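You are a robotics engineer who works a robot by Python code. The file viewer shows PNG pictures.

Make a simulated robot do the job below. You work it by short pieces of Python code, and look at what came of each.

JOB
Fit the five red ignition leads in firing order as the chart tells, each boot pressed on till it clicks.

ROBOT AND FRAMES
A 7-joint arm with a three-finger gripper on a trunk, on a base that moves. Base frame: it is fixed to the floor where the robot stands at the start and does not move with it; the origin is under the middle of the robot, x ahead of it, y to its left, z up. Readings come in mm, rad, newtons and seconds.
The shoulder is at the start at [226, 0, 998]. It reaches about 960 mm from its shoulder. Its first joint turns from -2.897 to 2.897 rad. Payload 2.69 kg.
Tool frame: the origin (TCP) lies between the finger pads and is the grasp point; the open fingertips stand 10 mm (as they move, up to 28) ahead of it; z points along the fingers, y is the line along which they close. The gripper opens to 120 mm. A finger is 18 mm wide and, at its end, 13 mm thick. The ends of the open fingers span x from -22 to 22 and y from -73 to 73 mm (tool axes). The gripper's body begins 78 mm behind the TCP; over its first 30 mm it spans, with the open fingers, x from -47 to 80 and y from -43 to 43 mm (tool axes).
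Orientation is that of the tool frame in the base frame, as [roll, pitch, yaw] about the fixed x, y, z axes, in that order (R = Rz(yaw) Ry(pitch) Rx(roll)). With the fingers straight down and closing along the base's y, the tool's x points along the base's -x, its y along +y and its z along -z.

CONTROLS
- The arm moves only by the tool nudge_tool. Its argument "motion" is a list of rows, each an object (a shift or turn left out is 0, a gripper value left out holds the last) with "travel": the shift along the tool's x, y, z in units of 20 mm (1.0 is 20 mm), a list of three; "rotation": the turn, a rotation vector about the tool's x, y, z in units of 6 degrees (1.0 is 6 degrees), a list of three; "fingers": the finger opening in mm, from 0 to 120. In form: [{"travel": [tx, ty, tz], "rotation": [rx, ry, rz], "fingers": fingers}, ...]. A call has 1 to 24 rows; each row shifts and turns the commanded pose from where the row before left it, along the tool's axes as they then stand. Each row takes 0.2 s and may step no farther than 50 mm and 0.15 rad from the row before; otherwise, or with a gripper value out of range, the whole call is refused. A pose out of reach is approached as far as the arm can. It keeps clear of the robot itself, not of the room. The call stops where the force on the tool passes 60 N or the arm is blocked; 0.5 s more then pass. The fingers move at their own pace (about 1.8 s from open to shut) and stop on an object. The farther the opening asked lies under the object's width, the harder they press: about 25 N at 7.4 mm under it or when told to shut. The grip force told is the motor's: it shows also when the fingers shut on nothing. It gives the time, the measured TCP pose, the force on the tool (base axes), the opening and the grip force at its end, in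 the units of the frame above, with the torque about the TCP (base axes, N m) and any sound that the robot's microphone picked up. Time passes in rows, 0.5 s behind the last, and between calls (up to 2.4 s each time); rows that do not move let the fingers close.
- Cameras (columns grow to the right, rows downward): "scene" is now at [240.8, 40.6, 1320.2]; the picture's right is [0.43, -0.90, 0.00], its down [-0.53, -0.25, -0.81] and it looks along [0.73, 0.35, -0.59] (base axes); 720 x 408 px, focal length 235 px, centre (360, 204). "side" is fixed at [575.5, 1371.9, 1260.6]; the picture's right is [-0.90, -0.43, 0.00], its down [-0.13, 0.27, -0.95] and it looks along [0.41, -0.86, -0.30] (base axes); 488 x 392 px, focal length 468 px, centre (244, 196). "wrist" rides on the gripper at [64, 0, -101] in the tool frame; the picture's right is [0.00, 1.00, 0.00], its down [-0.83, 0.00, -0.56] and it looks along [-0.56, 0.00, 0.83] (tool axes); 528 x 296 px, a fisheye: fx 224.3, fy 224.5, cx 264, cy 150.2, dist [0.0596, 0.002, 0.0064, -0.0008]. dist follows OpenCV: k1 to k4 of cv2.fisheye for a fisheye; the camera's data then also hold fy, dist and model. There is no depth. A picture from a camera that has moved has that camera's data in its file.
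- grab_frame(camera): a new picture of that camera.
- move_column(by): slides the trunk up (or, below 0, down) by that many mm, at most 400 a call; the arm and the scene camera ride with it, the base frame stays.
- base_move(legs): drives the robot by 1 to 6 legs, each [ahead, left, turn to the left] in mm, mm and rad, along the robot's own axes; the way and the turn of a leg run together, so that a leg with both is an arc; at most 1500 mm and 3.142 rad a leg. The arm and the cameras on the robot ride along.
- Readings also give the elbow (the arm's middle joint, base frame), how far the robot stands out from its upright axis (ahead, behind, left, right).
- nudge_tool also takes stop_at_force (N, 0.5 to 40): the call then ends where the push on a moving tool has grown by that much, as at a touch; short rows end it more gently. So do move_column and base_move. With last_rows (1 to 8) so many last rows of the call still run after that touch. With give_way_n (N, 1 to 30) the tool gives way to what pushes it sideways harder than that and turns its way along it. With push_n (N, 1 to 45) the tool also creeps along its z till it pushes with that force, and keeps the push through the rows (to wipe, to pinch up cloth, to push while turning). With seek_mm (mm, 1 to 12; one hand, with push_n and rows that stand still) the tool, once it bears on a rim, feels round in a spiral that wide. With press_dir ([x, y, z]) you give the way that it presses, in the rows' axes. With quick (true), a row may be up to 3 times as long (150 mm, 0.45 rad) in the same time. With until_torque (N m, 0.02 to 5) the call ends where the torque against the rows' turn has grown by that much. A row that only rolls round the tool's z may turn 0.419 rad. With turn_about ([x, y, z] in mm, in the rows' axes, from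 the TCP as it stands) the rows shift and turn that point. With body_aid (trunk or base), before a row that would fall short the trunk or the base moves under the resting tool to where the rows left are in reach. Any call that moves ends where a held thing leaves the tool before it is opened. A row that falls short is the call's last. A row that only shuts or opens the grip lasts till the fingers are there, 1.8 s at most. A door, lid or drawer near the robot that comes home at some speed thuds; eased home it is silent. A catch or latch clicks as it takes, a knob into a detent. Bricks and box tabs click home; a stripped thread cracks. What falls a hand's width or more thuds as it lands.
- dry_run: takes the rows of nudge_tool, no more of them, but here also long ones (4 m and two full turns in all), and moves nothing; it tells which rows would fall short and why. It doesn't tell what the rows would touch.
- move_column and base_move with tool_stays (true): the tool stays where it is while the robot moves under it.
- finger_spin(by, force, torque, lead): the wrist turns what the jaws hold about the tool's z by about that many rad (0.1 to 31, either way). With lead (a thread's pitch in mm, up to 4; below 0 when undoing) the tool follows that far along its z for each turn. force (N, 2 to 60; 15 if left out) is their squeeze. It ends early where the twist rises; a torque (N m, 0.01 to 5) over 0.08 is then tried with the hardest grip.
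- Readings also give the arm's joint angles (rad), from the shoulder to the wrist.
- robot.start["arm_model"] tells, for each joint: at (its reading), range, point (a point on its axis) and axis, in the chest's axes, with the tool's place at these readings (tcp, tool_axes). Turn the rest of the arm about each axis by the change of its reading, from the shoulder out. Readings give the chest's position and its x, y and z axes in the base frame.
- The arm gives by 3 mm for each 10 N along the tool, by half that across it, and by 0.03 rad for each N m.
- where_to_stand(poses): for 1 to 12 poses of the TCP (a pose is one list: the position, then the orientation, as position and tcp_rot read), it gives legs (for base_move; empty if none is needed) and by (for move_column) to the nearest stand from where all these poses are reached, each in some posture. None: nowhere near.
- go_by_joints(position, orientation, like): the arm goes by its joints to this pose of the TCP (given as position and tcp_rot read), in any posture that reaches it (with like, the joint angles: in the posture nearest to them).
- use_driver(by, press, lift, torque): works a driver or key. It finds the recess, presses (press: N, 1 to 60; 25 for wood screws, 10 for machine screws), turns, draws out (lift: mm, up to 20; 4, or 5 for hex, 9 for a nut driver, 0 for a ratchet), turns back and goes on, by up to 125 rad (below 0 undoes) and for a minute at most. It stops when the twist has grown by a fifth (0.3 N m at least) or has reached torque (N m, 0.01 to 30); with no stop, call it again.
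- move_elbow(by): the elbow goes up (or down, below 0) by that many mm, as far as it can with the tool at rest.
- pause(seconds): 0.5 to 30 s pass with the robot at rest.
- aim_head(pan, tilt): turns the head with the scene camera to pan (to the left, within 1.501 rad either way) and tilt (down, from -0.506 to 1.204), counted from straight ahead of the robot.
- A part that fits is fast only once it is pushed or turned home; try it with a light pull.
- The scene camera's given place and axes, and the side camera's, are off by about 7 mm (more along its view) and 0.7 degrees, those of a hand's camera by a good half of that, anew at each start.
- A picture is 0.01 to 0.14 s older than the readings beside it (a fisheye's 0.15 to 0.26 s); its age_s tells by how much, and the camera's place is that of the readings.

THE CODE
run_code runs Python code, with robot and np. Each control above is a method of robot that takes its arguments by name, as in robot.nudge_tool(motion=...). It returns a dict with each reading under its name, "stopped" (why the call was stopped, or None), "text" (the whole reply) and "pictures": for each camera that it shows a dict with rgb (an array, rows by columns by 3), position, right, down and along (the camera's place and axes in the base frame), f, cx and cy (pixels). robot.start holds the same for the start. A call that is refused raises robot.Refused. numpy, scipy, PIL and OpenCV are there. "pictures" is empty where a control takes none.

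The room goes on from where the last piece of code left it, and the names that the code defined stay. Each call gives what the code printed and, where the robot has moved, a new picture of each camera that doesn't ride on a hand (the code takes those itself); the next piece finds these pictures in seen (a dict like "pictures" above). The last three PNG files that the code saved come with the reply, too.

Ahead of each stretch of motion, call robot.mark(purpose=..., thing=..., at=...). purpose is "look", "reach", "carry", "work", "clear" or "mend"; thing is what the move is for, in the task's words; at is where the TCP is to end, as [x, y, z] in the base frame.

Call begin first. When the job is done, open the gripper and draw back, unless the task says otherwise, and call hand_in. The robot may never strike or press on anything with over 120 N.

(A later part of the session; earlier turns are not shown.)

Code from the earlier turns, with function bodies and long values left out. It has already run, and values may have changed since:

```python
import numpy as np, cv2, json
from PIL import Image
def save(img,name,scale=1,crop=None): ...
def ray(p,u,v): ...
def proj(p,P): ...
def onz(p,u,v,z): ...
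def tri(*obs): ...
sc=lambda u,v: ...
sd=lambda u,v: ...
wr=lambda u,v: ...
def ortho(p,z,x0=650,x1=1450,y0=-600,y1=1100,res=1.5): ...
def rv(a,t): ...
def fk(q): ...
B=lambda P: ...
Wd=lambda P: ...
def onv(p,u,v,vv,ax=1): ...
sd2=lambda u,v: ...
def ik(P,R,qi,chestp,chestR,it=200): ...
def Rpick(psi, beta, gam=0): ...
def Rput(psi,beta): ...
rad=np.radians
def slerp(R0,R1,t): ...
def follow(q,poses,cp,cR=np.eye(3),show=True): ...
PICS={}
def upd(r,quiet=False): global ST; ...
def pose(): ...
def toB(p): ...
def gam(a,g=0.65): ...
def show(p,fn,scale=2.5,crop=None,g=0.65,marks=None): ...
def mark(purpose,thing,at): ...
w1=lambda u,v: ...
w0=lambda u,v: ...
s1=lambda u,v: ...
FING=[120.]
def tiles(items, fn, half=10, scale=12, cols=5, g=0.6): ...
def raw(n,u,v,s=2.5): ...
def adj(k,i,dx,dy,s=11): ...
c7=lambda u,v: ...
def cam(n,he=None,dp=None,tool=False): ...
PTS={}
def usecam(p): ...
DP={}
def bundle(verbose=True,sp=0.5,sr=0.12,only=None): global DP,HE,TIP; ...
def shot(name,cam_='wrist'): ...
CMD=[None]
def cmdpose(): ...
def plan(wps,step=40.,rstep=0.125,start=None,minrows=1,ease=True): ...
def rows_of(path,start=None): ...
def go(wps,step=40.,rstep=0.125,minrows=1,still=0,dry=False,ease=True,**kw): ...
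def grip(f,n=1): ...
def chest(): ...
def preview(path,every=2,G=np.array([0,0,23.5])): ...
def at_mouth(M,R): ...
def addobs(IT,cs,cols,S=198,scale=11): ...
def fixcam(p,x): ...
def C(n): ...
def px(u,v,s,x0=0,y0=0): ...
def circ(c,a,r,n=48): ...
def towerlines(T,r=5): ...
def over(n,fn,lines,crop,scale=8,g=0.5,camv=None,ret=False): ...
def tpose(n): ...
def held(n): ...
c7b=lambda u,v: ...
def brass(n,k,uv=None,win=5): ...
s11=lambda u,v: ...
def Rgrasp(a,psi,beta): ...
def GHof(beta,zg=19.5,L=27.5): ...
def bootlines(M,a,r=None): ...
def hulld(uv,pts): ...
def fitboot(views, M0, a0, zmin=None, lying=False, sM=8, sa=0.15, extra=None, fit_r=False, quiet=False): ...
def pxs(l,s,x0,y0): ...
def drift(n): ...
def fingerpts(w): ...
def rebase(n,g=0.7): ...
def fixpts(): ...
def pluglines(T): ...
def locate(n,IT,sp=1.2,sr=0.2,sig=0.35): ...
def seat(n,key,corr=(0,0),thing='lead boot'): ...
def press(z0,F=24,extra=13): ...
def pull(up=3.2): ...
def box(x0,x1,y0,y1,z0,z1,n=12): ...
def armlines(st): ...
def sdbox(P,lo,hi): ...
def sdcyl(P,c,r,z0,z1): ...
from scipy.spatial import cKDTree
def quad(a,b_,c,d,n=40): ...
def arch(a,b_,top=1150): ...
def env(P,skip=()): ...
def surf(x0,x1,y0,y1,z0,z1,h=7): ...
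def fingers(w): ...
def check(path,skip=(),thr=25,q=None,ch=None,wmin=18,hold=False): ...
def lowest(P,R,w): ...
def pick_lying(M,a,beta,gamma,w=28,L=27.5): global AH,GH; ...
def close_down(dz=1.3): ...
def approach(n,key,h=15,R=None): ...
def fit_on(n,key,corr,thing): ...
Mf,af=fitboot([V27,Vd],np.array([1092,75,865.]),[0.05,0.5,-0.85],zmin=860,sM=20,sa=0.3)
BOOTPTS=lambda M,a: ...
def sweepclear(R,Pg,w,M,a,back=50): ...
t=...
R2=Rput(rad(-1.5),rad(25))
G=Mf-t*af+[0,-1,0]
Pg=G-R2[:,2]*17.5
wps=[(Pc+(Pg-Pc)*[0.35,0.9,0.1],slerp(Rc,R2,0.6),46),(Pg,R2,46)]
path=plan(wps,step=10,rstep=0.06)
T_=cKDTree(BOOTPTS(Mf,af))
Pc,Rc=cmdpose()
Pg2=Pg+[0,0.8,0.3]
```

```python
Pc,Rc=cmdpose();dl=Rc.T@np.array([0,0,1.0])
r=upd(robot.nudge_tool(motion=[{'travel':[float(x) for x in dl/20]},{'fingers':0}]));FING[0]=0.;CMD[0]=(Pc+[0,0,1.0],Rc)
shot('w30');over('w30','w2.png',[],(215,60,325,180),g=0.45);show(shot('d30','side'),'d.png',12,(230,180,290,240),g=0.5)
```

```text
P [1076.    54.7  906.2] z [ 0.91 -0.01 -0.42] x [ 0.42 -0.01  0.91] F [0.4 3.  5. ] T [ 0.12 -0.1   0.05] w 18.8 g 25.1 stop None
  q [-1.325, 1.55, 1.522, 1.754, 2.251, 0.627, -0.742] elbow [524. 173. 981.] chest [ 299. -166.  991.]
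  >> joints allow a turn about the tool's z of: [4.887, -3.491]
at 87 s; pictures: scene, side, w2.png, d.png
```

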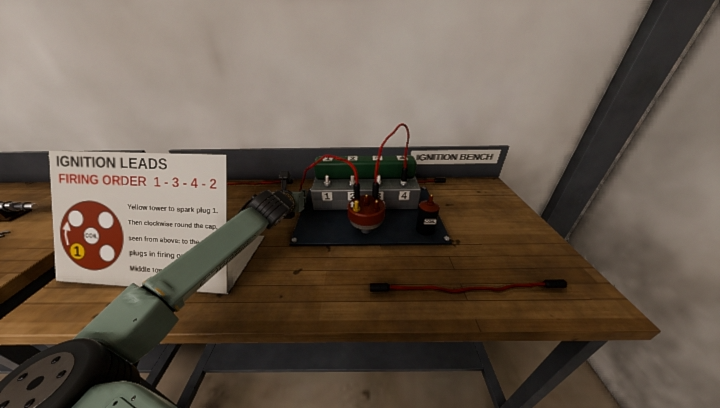

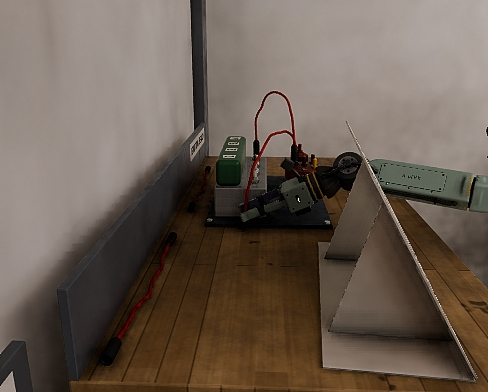

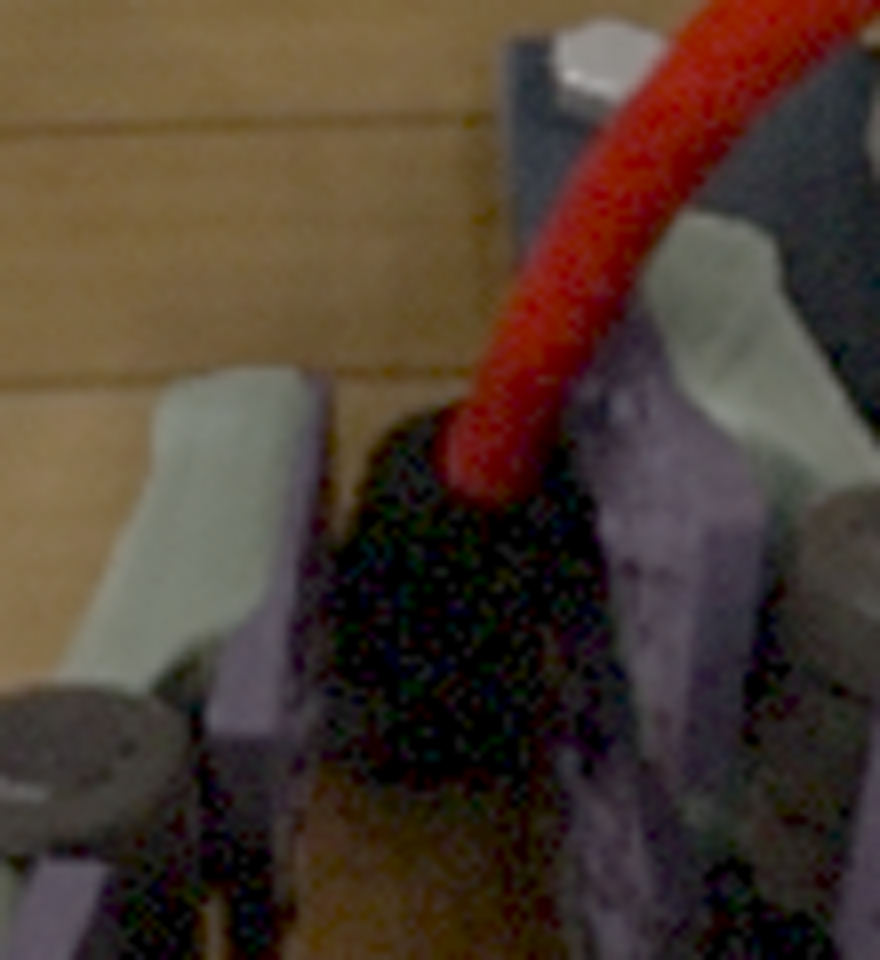

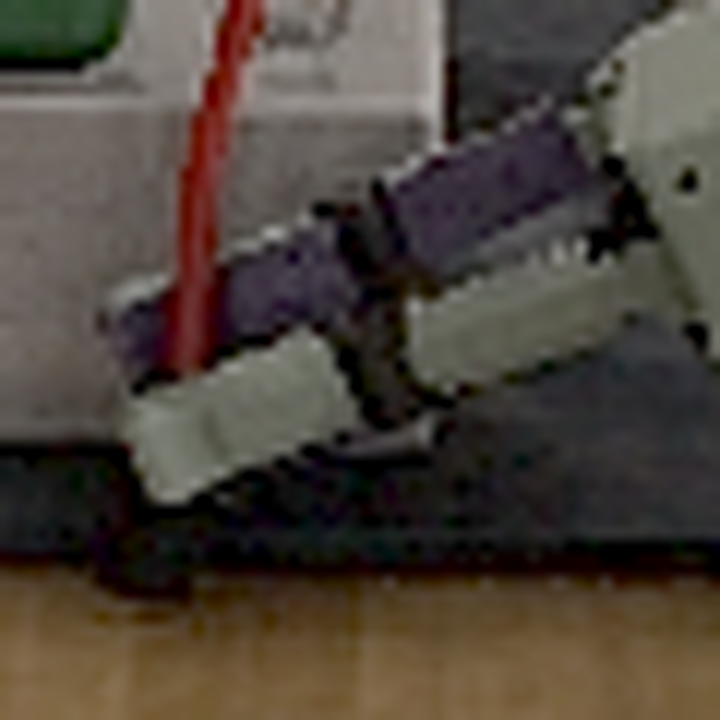

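```python
B4=rad(35);GH,AH=GHof(B4,17,37)
Pc,Rc=cmdpose();Ra=Rput(rad(3),rad(27));Rb=Rput(rad(-3),B4)
wps=[(Pc+[-6,4,70],Ra),(at_mouth((1068,15,1022),Rb),Rb)]
path=go(wps,dry=True);q_=check(path,thr=35,skip=('arch3free',),hold=True)
mark('carry','lead boot to plug 3',at_mouth(PTS['P3']+[0,0,15],Rput(rad(-65),B4)))
go(wps)
shot('w31');shot('d31','side');show(PICS['w31'],'w.png')
over('w31','w2.png',bootlines(*held('w31')),(230,85,310,185),scale=10,g=0.5);over('d31','d.png',bootlines(*held('w31')),(230,110,290,170),scale=14,g=0.6)
```

```text
8 every row is in reach
rows 8 ik err 0.000 qmin [-1.32  1.56  1.3   1.64  1.66  0.65 -0.78] qmax [-1.26  1.87  1.51  1.76  2.23  0.94 -0.49] end elbow [ 536.  149. 1106.] wrist [ 862.   26. 1204.]
boot-plate 2@0; boot-table 9@0; fing-plate 13@0; fing-block 18@0; fore-chart 21@0; fing-table 22@0; fing-cover 28@4; wrist-chart 34@0
P [1055.8   17.3 1067.4] z [ 0.82 -0.04 -0.57] x [ 0.57 -0.04  0.82] F [ 0.5 -0.5 -0.6] T [ 0.01 -0.    0.04] w 18.5 g 24.8 stop None
  q [-1.255, 1.845, 1.29, 1.639, 1.686, 0.942, -0.49] elbow [ 538.  148. 1106.] chest [ 300. -165.  995.]
  >> joints allow a turn about the tool's z of: [3.491, -3.142]
  rows 8 off [ 1.7  1.6 -1.4] [ 0.33 -0.31  0.  ]
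at 89 s; pictures: scene, side, w.png, w2.png, d.png
```

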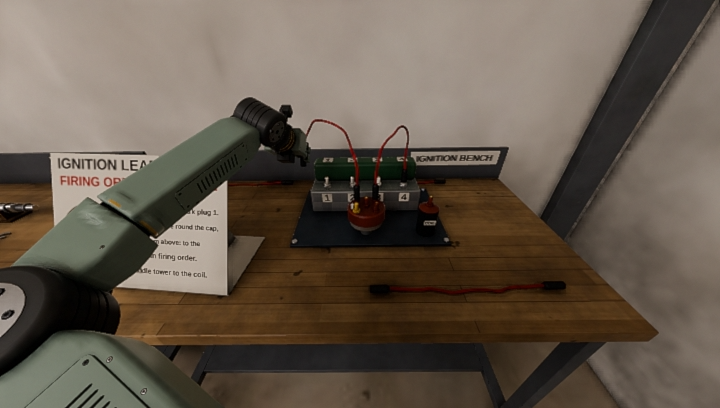

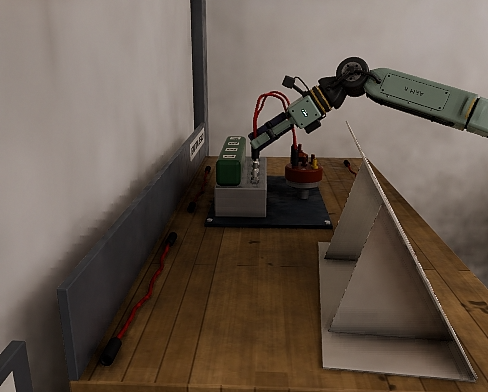

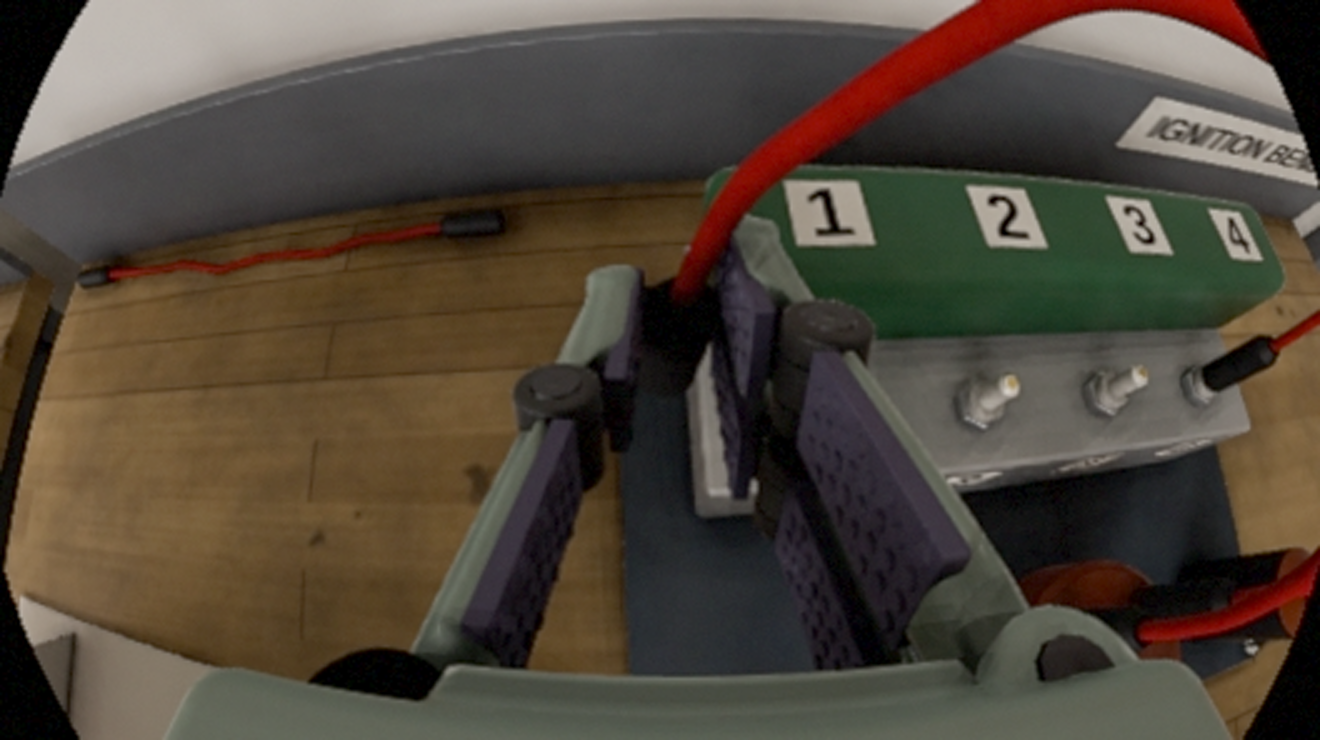

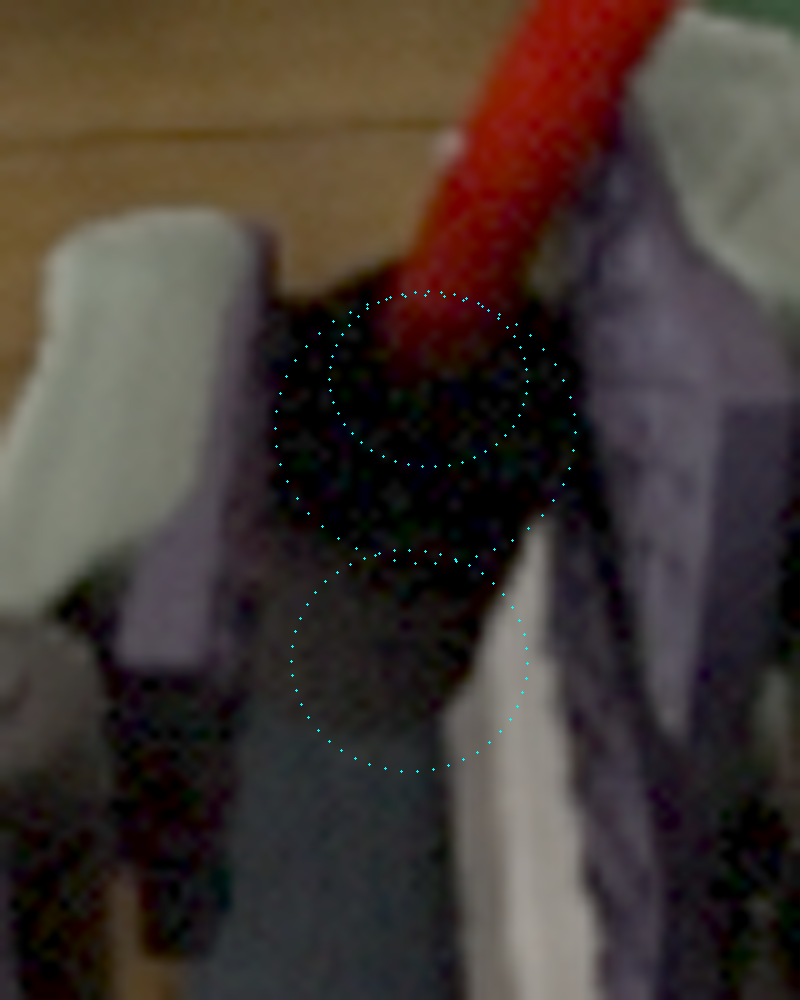

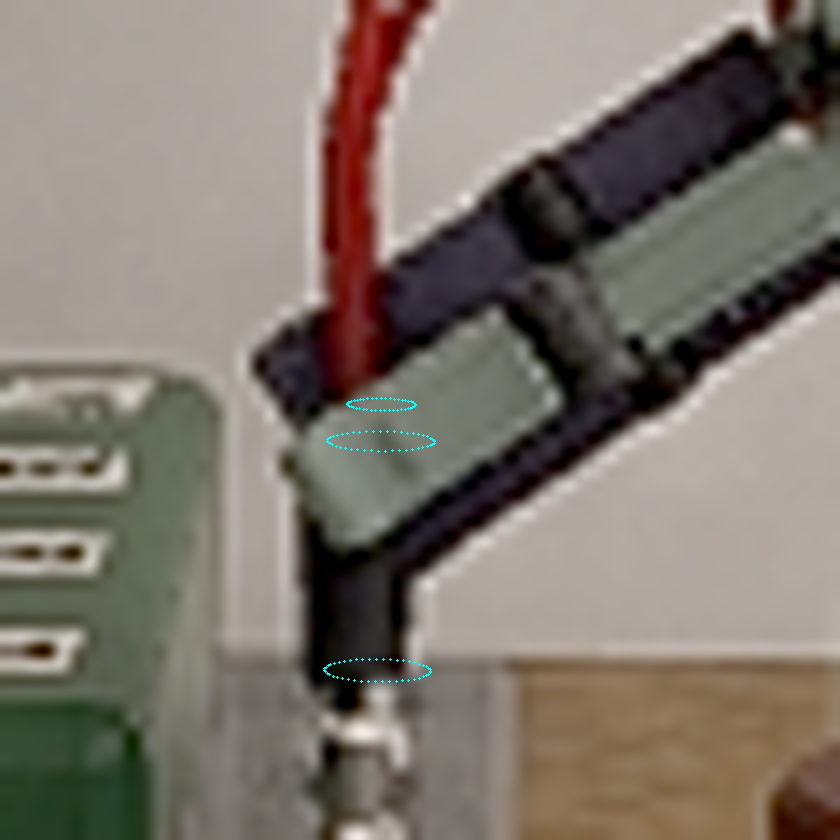

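```python
IT=[brass('w31',k,win=4) for k in('P2','P3')];tiles(IT,'t.png',half=9,scale=11,cols=2);locate('w31',IT)
Vw=(C('w31'),pxs([(522,535),(497,600),(472,670),(440,715),(385,740),(320,728),(275,690),(340,285),(385,262)],10,230,85),px(432,385,10,230,85))
Vd=(C('d31'),pxs([(302,560),(304,620),(306,670),(409,600),(407,650),(385,685)],14,230,110),None)
M0,a0=held('w31')
M,a=fitboot([Vw,Vd],M0+[4,4,0],a0,sM=10,sa=0.2,extra=lambda M,a:[(proj(C('d31'),M-50*a)[0][0]-px(352,370,14,230,110)[0])/0.4])
def sethand(n,M,a):
    global GH,AH
    P,R=tpose(n);GH=R.T@(M-P);AH=R.T@a;print('GH',GH,'AH',AH,'beta %.1f'%np.degrees(np.arctan2(AH[2],-AH[0])),'axis at x=-6:',(GH-AH*(GH[0]+6)/AH[0]).round(1))
sethand('w31',M,a)
over('w31','w2.png',bootlines(M,a),(230,85,310,185),scale=10,g=0.5)
def Rup(psi):
    # tool orientation with heading psi that stands the held boot upright
    h=np.array([0,0,1.])-AH[2]*AH;h/=np.linalg.norm(h);A=np.stack([AH,h,np.cross(AH,h)],1)
    dn=np.array([0,0,-1.]);hw=np.array([np.cos(psi),np.sin(psi),0]);return np.stack([dn,hw,np.cross(dn,hw)],1)@A.T
rebase('w31')
R3=Rup(rad(-64));Rm=Rup(rad(-32))
wps=[(at_mouth((1060,-85,1035),Rm),Rm),(at_mouth(PTS['P3']+[-8,16,34],R3),R3)]
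path=go(wps,dry=True);q_=check(path,thr=35,skip=('arch3free',),hold=True);check([(at_mouth(PTS['P3']-[0,0,21],R3),R3,23)],q=q_,skip=('arch3free',))
```

```text
dp [-0.08 -0.82  0.93 -0.12 -0.   -0.02] res [ 0.  -0.   0.1 -0. ]
M [1073.8   20.7 1020.8] a [-0.02  0.1  -0.99] r 8.68 sd [0.29 0.24 0.73 0.01 0.01 0.05] cost 2.2
GH [-30.65  -3.31  42.48] AH [-0.83 -0.1   0.55] beta 33.5 axis at x=-6: [-6.  -0.4 26.2]
11 every row is in reach
rows 11 ik err 0.000 qmin [-1.26  1.62  1.07  1.21  1.07  0.94 -0.46] qmax [-0.84  1.84  1.27  1.64  1.65  1.29  0.58] end elbow [ 663.   80. 1029.] wrist [ 976.    5. 1193.]
boot-cover 32@10; fing-cover 33@10; boot-P3 35@10
rows 1 ik err 0.000 qmin [-0.84  1.53  1.12  1.27  1.11  1.22  0.59] qmax [-0.84  1.53  1.12  1.27  1.11  1.22  0.59] end elbow [664.  81. 998.] wrist [ 984.  -11. 1138.]
fing-cover 5@0; fing-P3 7@0
at 89 s; pictures: scene, side, t.png, w2.png
```

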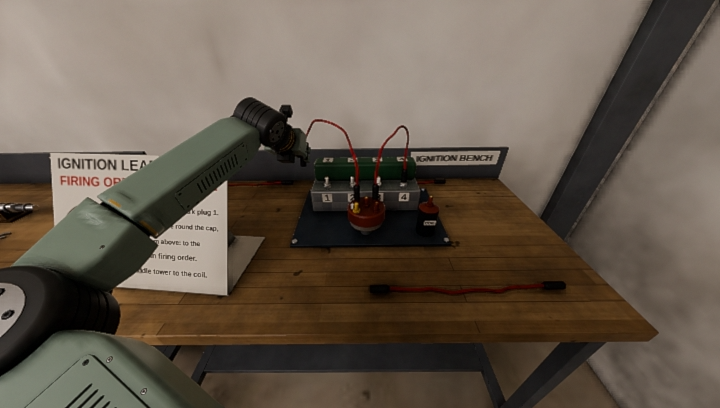

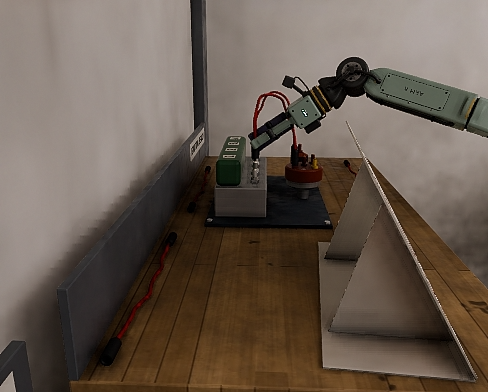

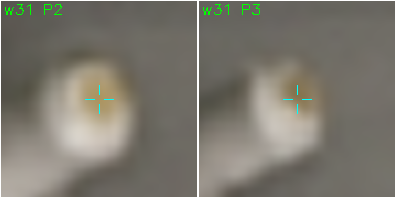

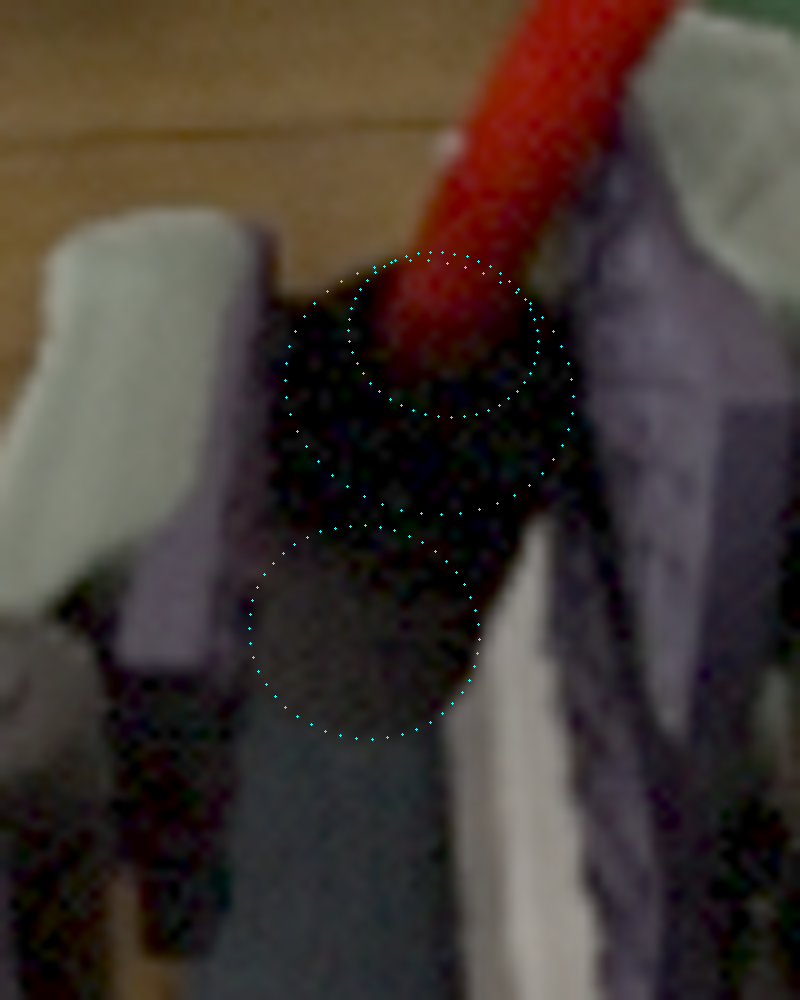

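```python
go(wps,step=32,rstep=0.11)
shot('w32');shot('d32','side');shot('s32','scene');show(PICS['w32'],'w.png')
over('w32','w2.png',bootlines(*held('w32'))+pluglines(PTS['P3']),(230,85,310,185),scale=10,g=0.5);show(PICS['s32'],'s.png',7,(290,90,450,230))
```

```text
P [1062.  -173.2 1062.6] z [ 0.37 -0.75 -0.55] x [ 0.35 -0.44  0.83] F [ 1.1  0.5 -1.2] T [ 0.02  0.   -0.01] w 18.5 g 24.8 stop None
  q [-0.84, 1.609, 1.063, 1.222, 1.077, 1.293, 0.567] elbow [ 660.   83. 1031.] chest [ 300. -165.  995.]
  >> joints allow a turn about the tool's z of: [2.443, -4.014]
  rows 12 off [-0.9 -0.9 -1.5] [0.07 0.11 0.15]
at 92 s; pictures: scene, side, w.png, w2.png, s.png
```

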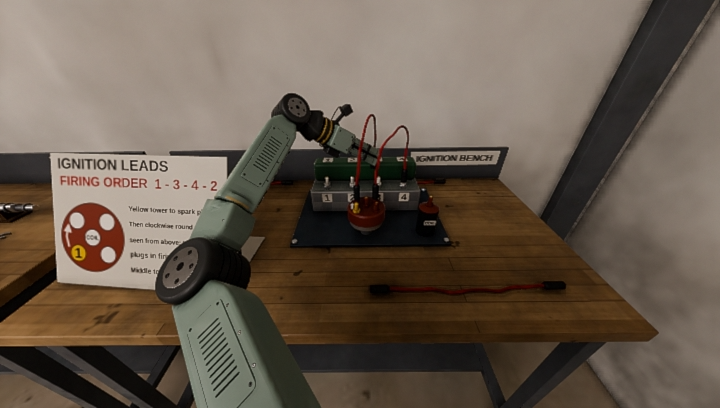

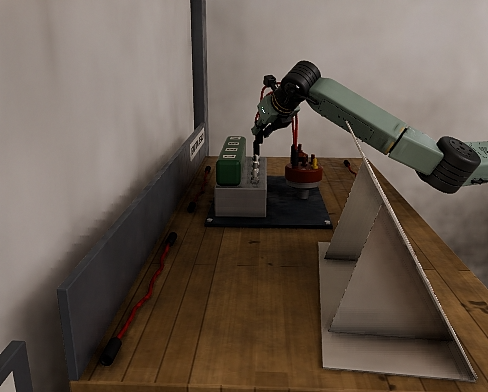

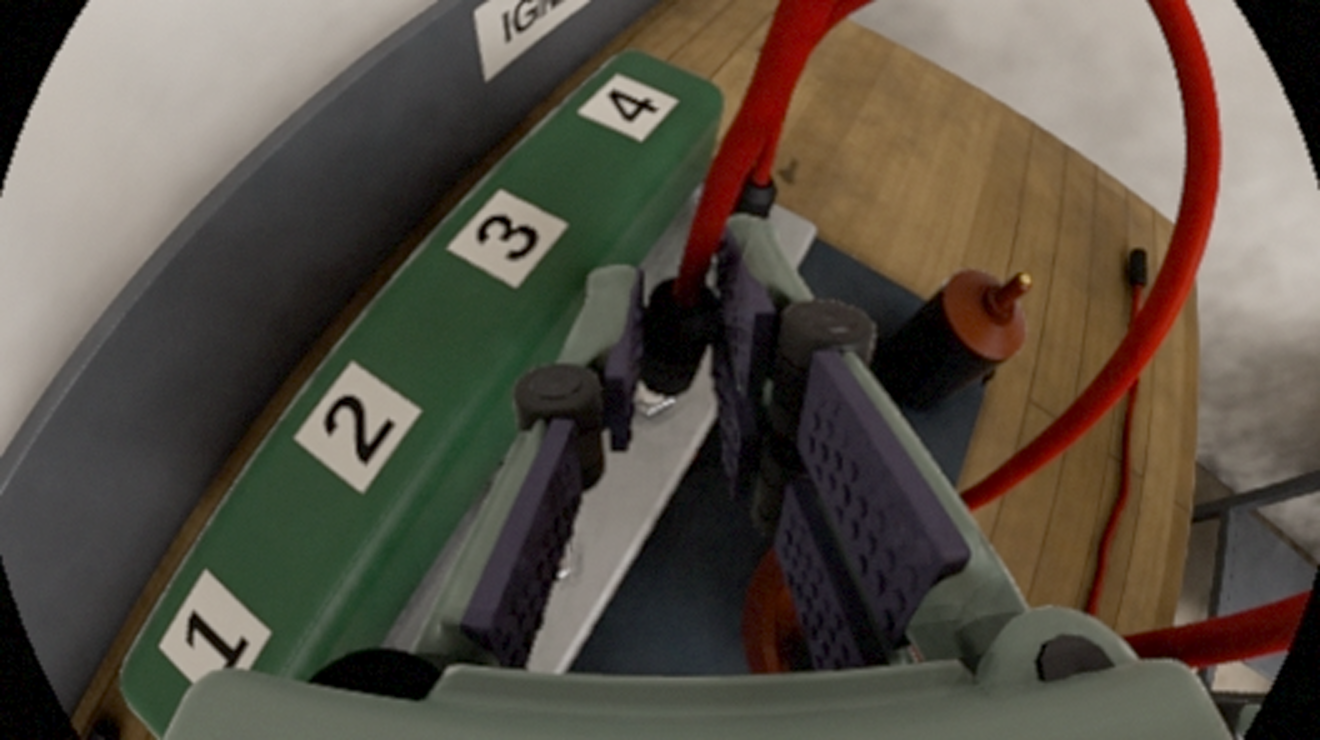

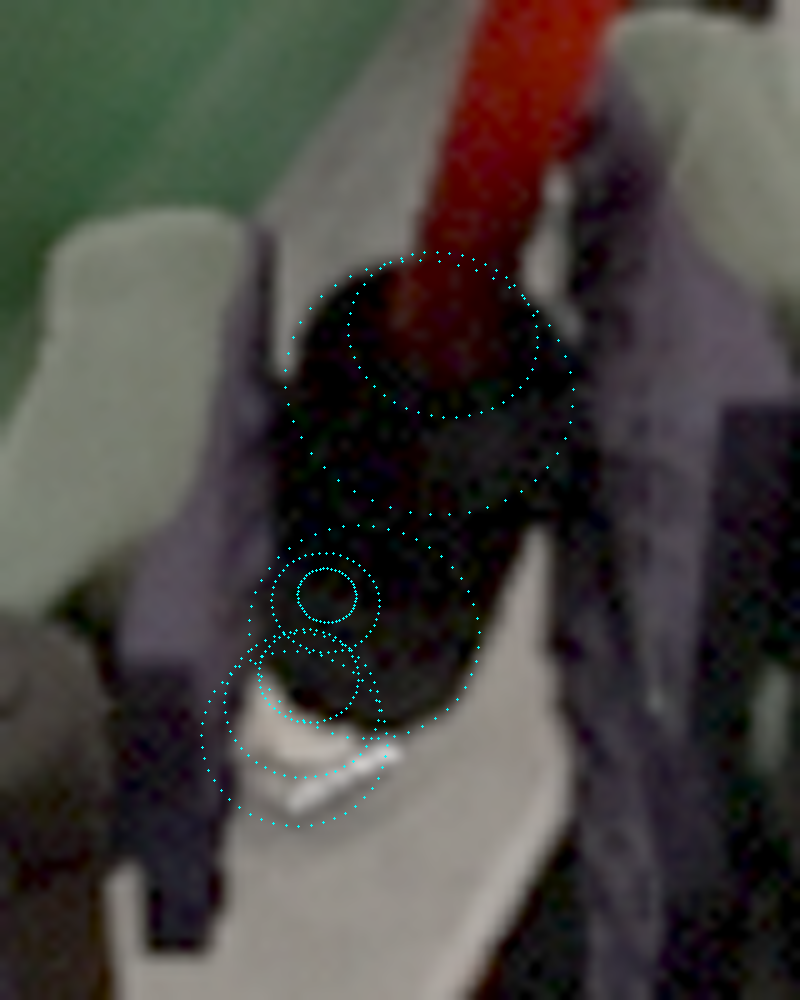

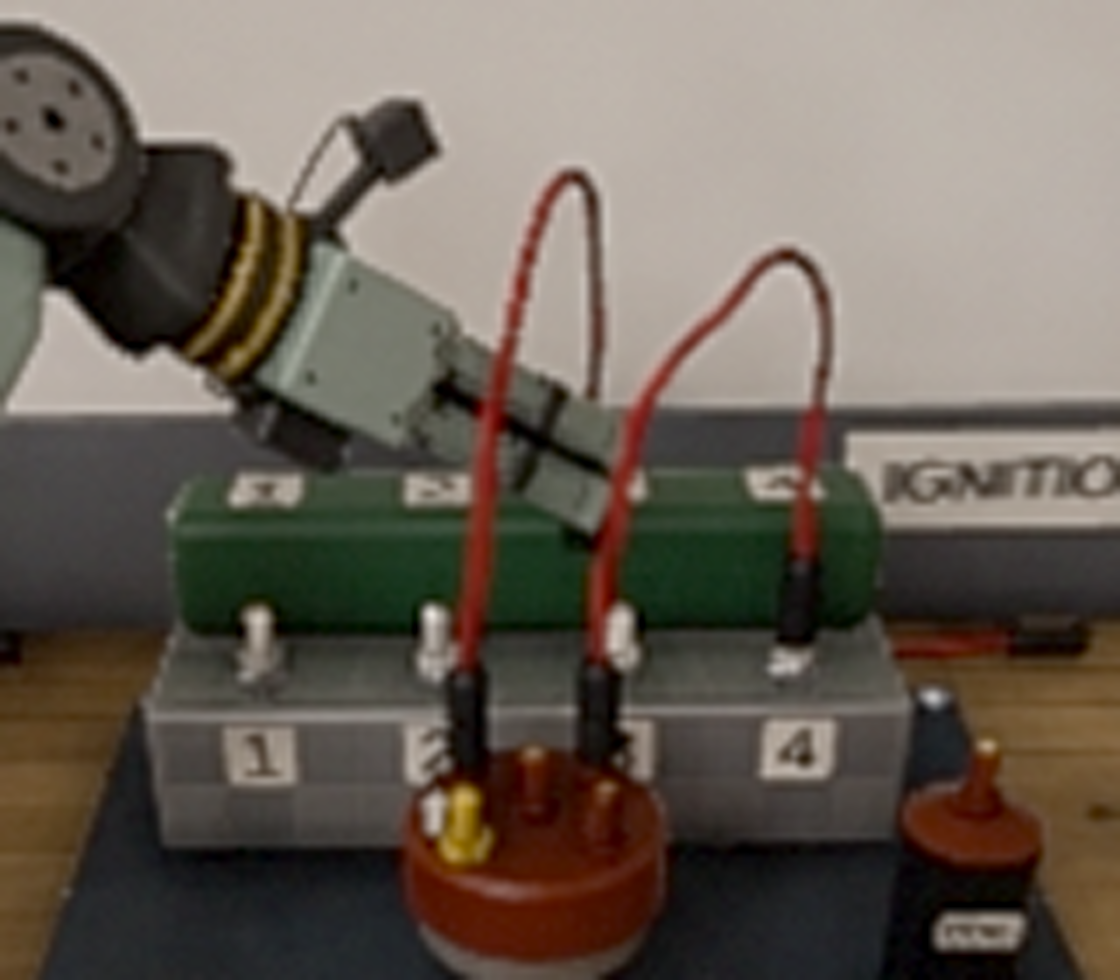

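```python
IT=[brass('w32','CO',win=4)];P,R=tpose('w32');DP['w32']=np.r_[(pose()[0]-P)*0.5,0,0,0]
GH=GH+[0.3,0.1,0.2]
approach('w32','P3',20)
shot('w33');P,R=tpose('w33');DP['w33']=np.r_[(pose()[0]-P)*0.5,0,0,0]
M,a=held('w33');print(M-PTS['P3'],a)
a1=over('w33',None,bootlines(M,a)+pluglines(PTS['P3']),(235,125,295,195),scale=12,g=0.6,ret=True);a2=over('w33',None,[],(235,125,295,195),scale=12,g=0.7,ret=True)
Image.fromarray(np.hstack([a1,a2])).save('w2.png')
```

```text
P [1070.1 -189.5 1049.9] z [ 0.36 -0.75 -0.55] x [ 0.35 -0.44  0.83] F [-0.   0.8 -0.2] T [-0.01  0.03 -0.01] w 18.5 g 24.6 stop None
  q [-0.812, 1.597, 1.08, 1.216, 1.094, 1.264, 0.565] elbow [ 669.   77. 1021.] chest [ 300. -165.  995.]
  >> joints allow a turn about the tool's z of: [2.443, -4.014]
  rows 4 off [-1.5 -2.4 -1.2] [0.03 0.16 0.05]
[-0.3  -0.63 20.4 ] [-0.01 -0.   -1.  ]
at 94 s; pictures: scene, side, w2.png
```

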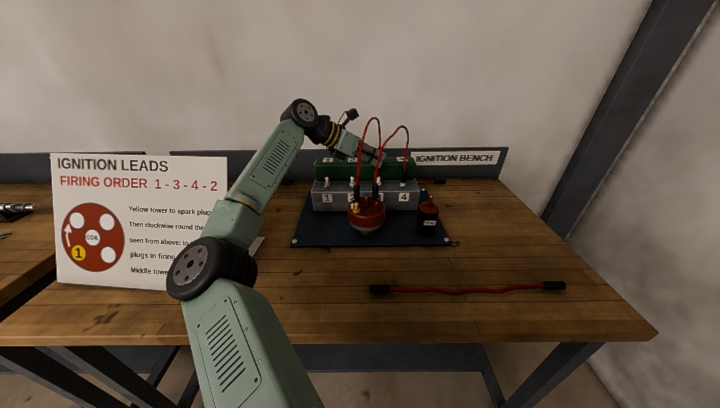

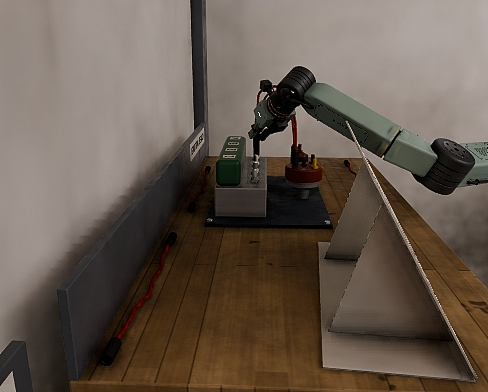

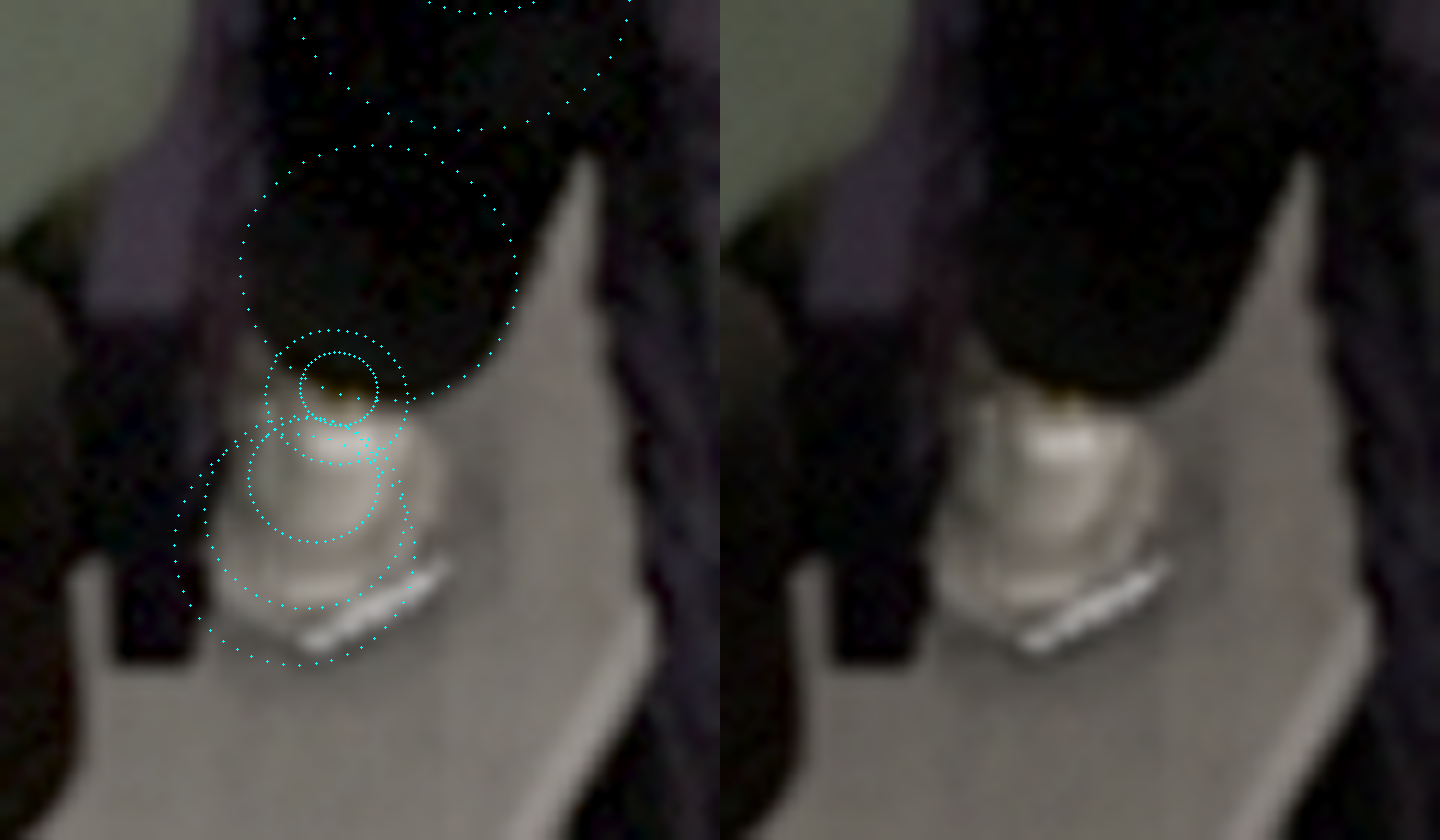

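```python
ok,z0=fit_on('w33','P3',(-0.4,-0.5),'lead boot onto plug 3')
shot('w34');over('w34','w2.png',bootlines(*held('w34'))+pluglines(PTS['P3']),(220,80,320,210));show(shot('s34','scene'),'s.png',7,(290,90,450,230))
```

```text
P [1070.  -189.1 1014.7] z [ 0.37 -0.75 -0.55] x [ 0.35 -0.44  0.83] F [ 0.8  0.1 -3.1] T [0.04 0.03 0.  ] w 18.5 g 24.7 stop stopped in row 16: the force on the tool changed by as much as was asked; the commanded pose now lies on the row's line, as far along as the tool got
  q [-0.831, 1.543, 1.11, 1.264, 1.121, 1.229, 0.578] elbow [664.  77. 999.] chest [ 300. -165.  995.]
  >> joints allow a turn about the tool's z of: [2.443, -4.189]
  >> stopped in row 16: the force on the tool changed by as much as was asked; the commanded pose now lies on the row's line, as far along as the tool got
  rows 16 off [-1.5 -2.2  3. ] [0.22 0.19 0.31]
depth 16.0
P [1070.3 -187.9 1006.5] z [ 0.38 -0.75 -0.53] x [ 0.33 -0.43  0.84] F [ 6.5 -1.6 13.7] T [-0.21 -0.35  0.11] w 18.5 g 24.7 stop None
  q [-0.848, 1.511, 1.112, 1.297, 1.129, 1.196, 0.588] elbow [663.  85. 991.] chest [ 299. -166.  995.]
  >> joints allow a turn about the tool's z of: [2.443, -4.189]
  rows 12 off [0.3 1.3 8.8] [-0.92 -1.24  0.22]
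depth 24.2 heard None
NO CLICK
at 100 s; pictures: scene, side, w2.png, s.png
```

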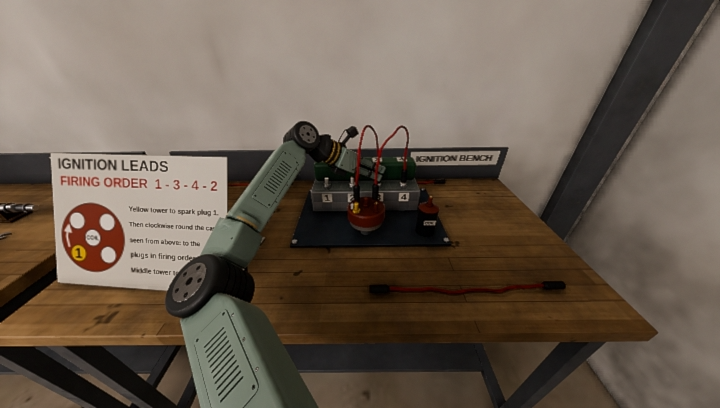

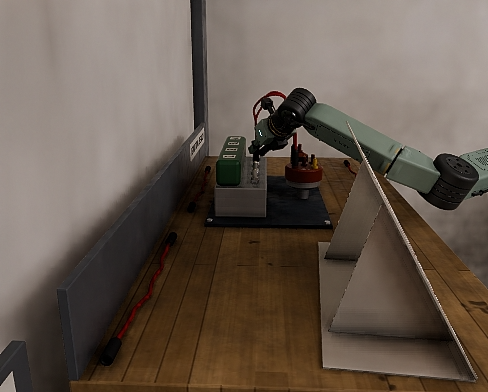

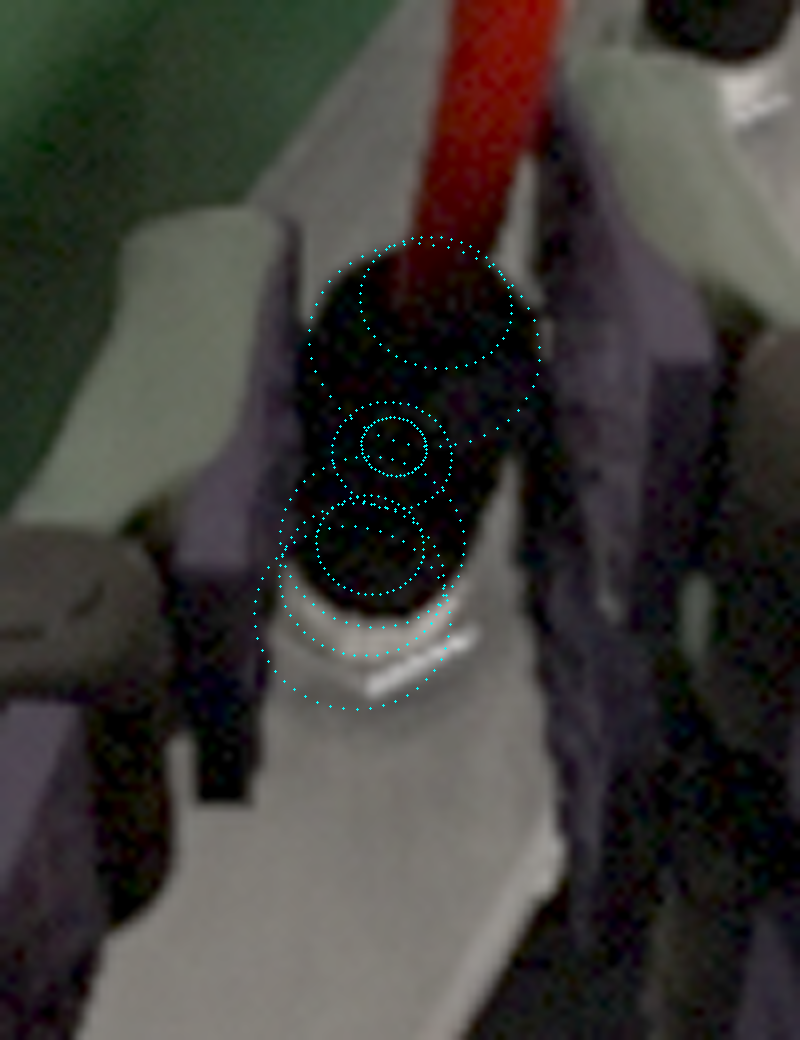

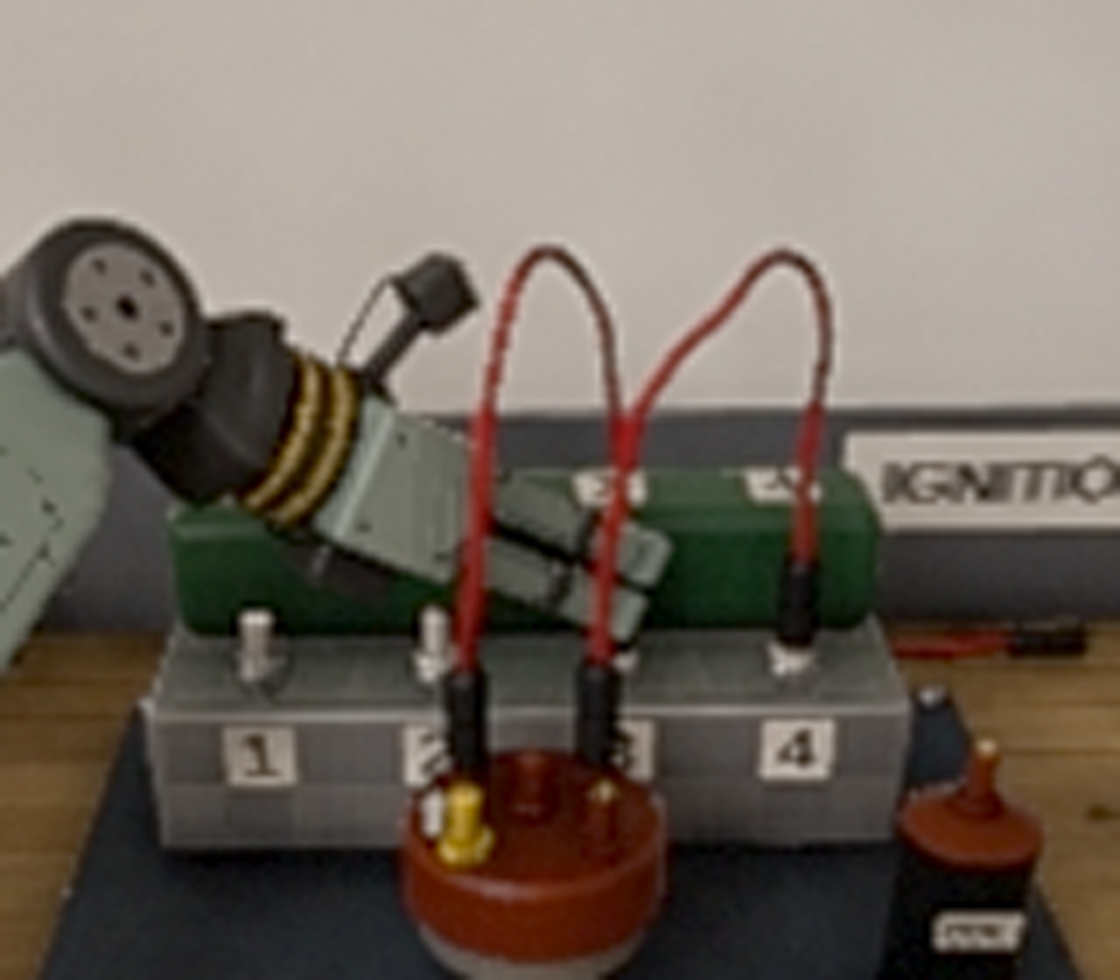

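```python
Pc,Rc=cmdpose()
r=go([(Pc+[1.5,-0.4,-9],Rc)],step=1.3,stop_at_force=11)
print('depth',z0-pose()[0][2],r.get('heard'))
if 'snap' in str(r.get('heard')):r=pull(2.2)
shot('w35');over('w35','w2.png',bootlines(*held('w35')),(220,80,320,210))
```

```text
P [1070.2 -189.1 1004.9] z [ 0.39 -0.76 -0.53] x [ 0.33 -0.42  0.85] F [-1.5  0.6  3. ] T [0.02 0.02 0.03] w 18.3 g 25.2 stop stopped in row 8: the force on the tool changed by as much as was asked; the commanded pose now lies on the row's line, as far along as the tool got
  q [-0.85, 1.504, 1.11, 1.302, 1.133, 1.187, 0.592] elbow [660.  87. 988.] chest [ 300. -165.  995.]
  >> joints allow a turn about the tool's z of: [2.443, -4.189]
  >> heard: snap
  >> stopped in row 8: the force on the tool changed by as much as was asked; the commanded pose now lies on the row's line, as far along as the tool got
  rows 8 off [-1.3  0.4 16.2] [-1.28 -1.61  0.26]
depth 25.792199574036317 snap
P [1070.4 -189.2 1005. ] z [ 0.38 -0.76 -0.53] x [ 0.33 -0.42  0.84] F [-2.7 -1.4 -0.5] T [ 0.01  0.06 -0.02] w 18.3 g 25.4 stop None
  q [-0.848, 1.506, 1.11, 1.297, 1.129, 1.194, 0.593] elbow [660.  84. 986.] chest [ 300. -166.  995.]
  >> mean force: [-1.79, -1.97, -0.16]
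  >> joints allow a turn about the tool's z of: [2.443, -4.189]
  rows 1 off [ 0.2 -0.1 -2.1] [ 0.02  0.25 -0.29]
rose 0.1
at 103 s; pictures: scene, side, w2.png
```

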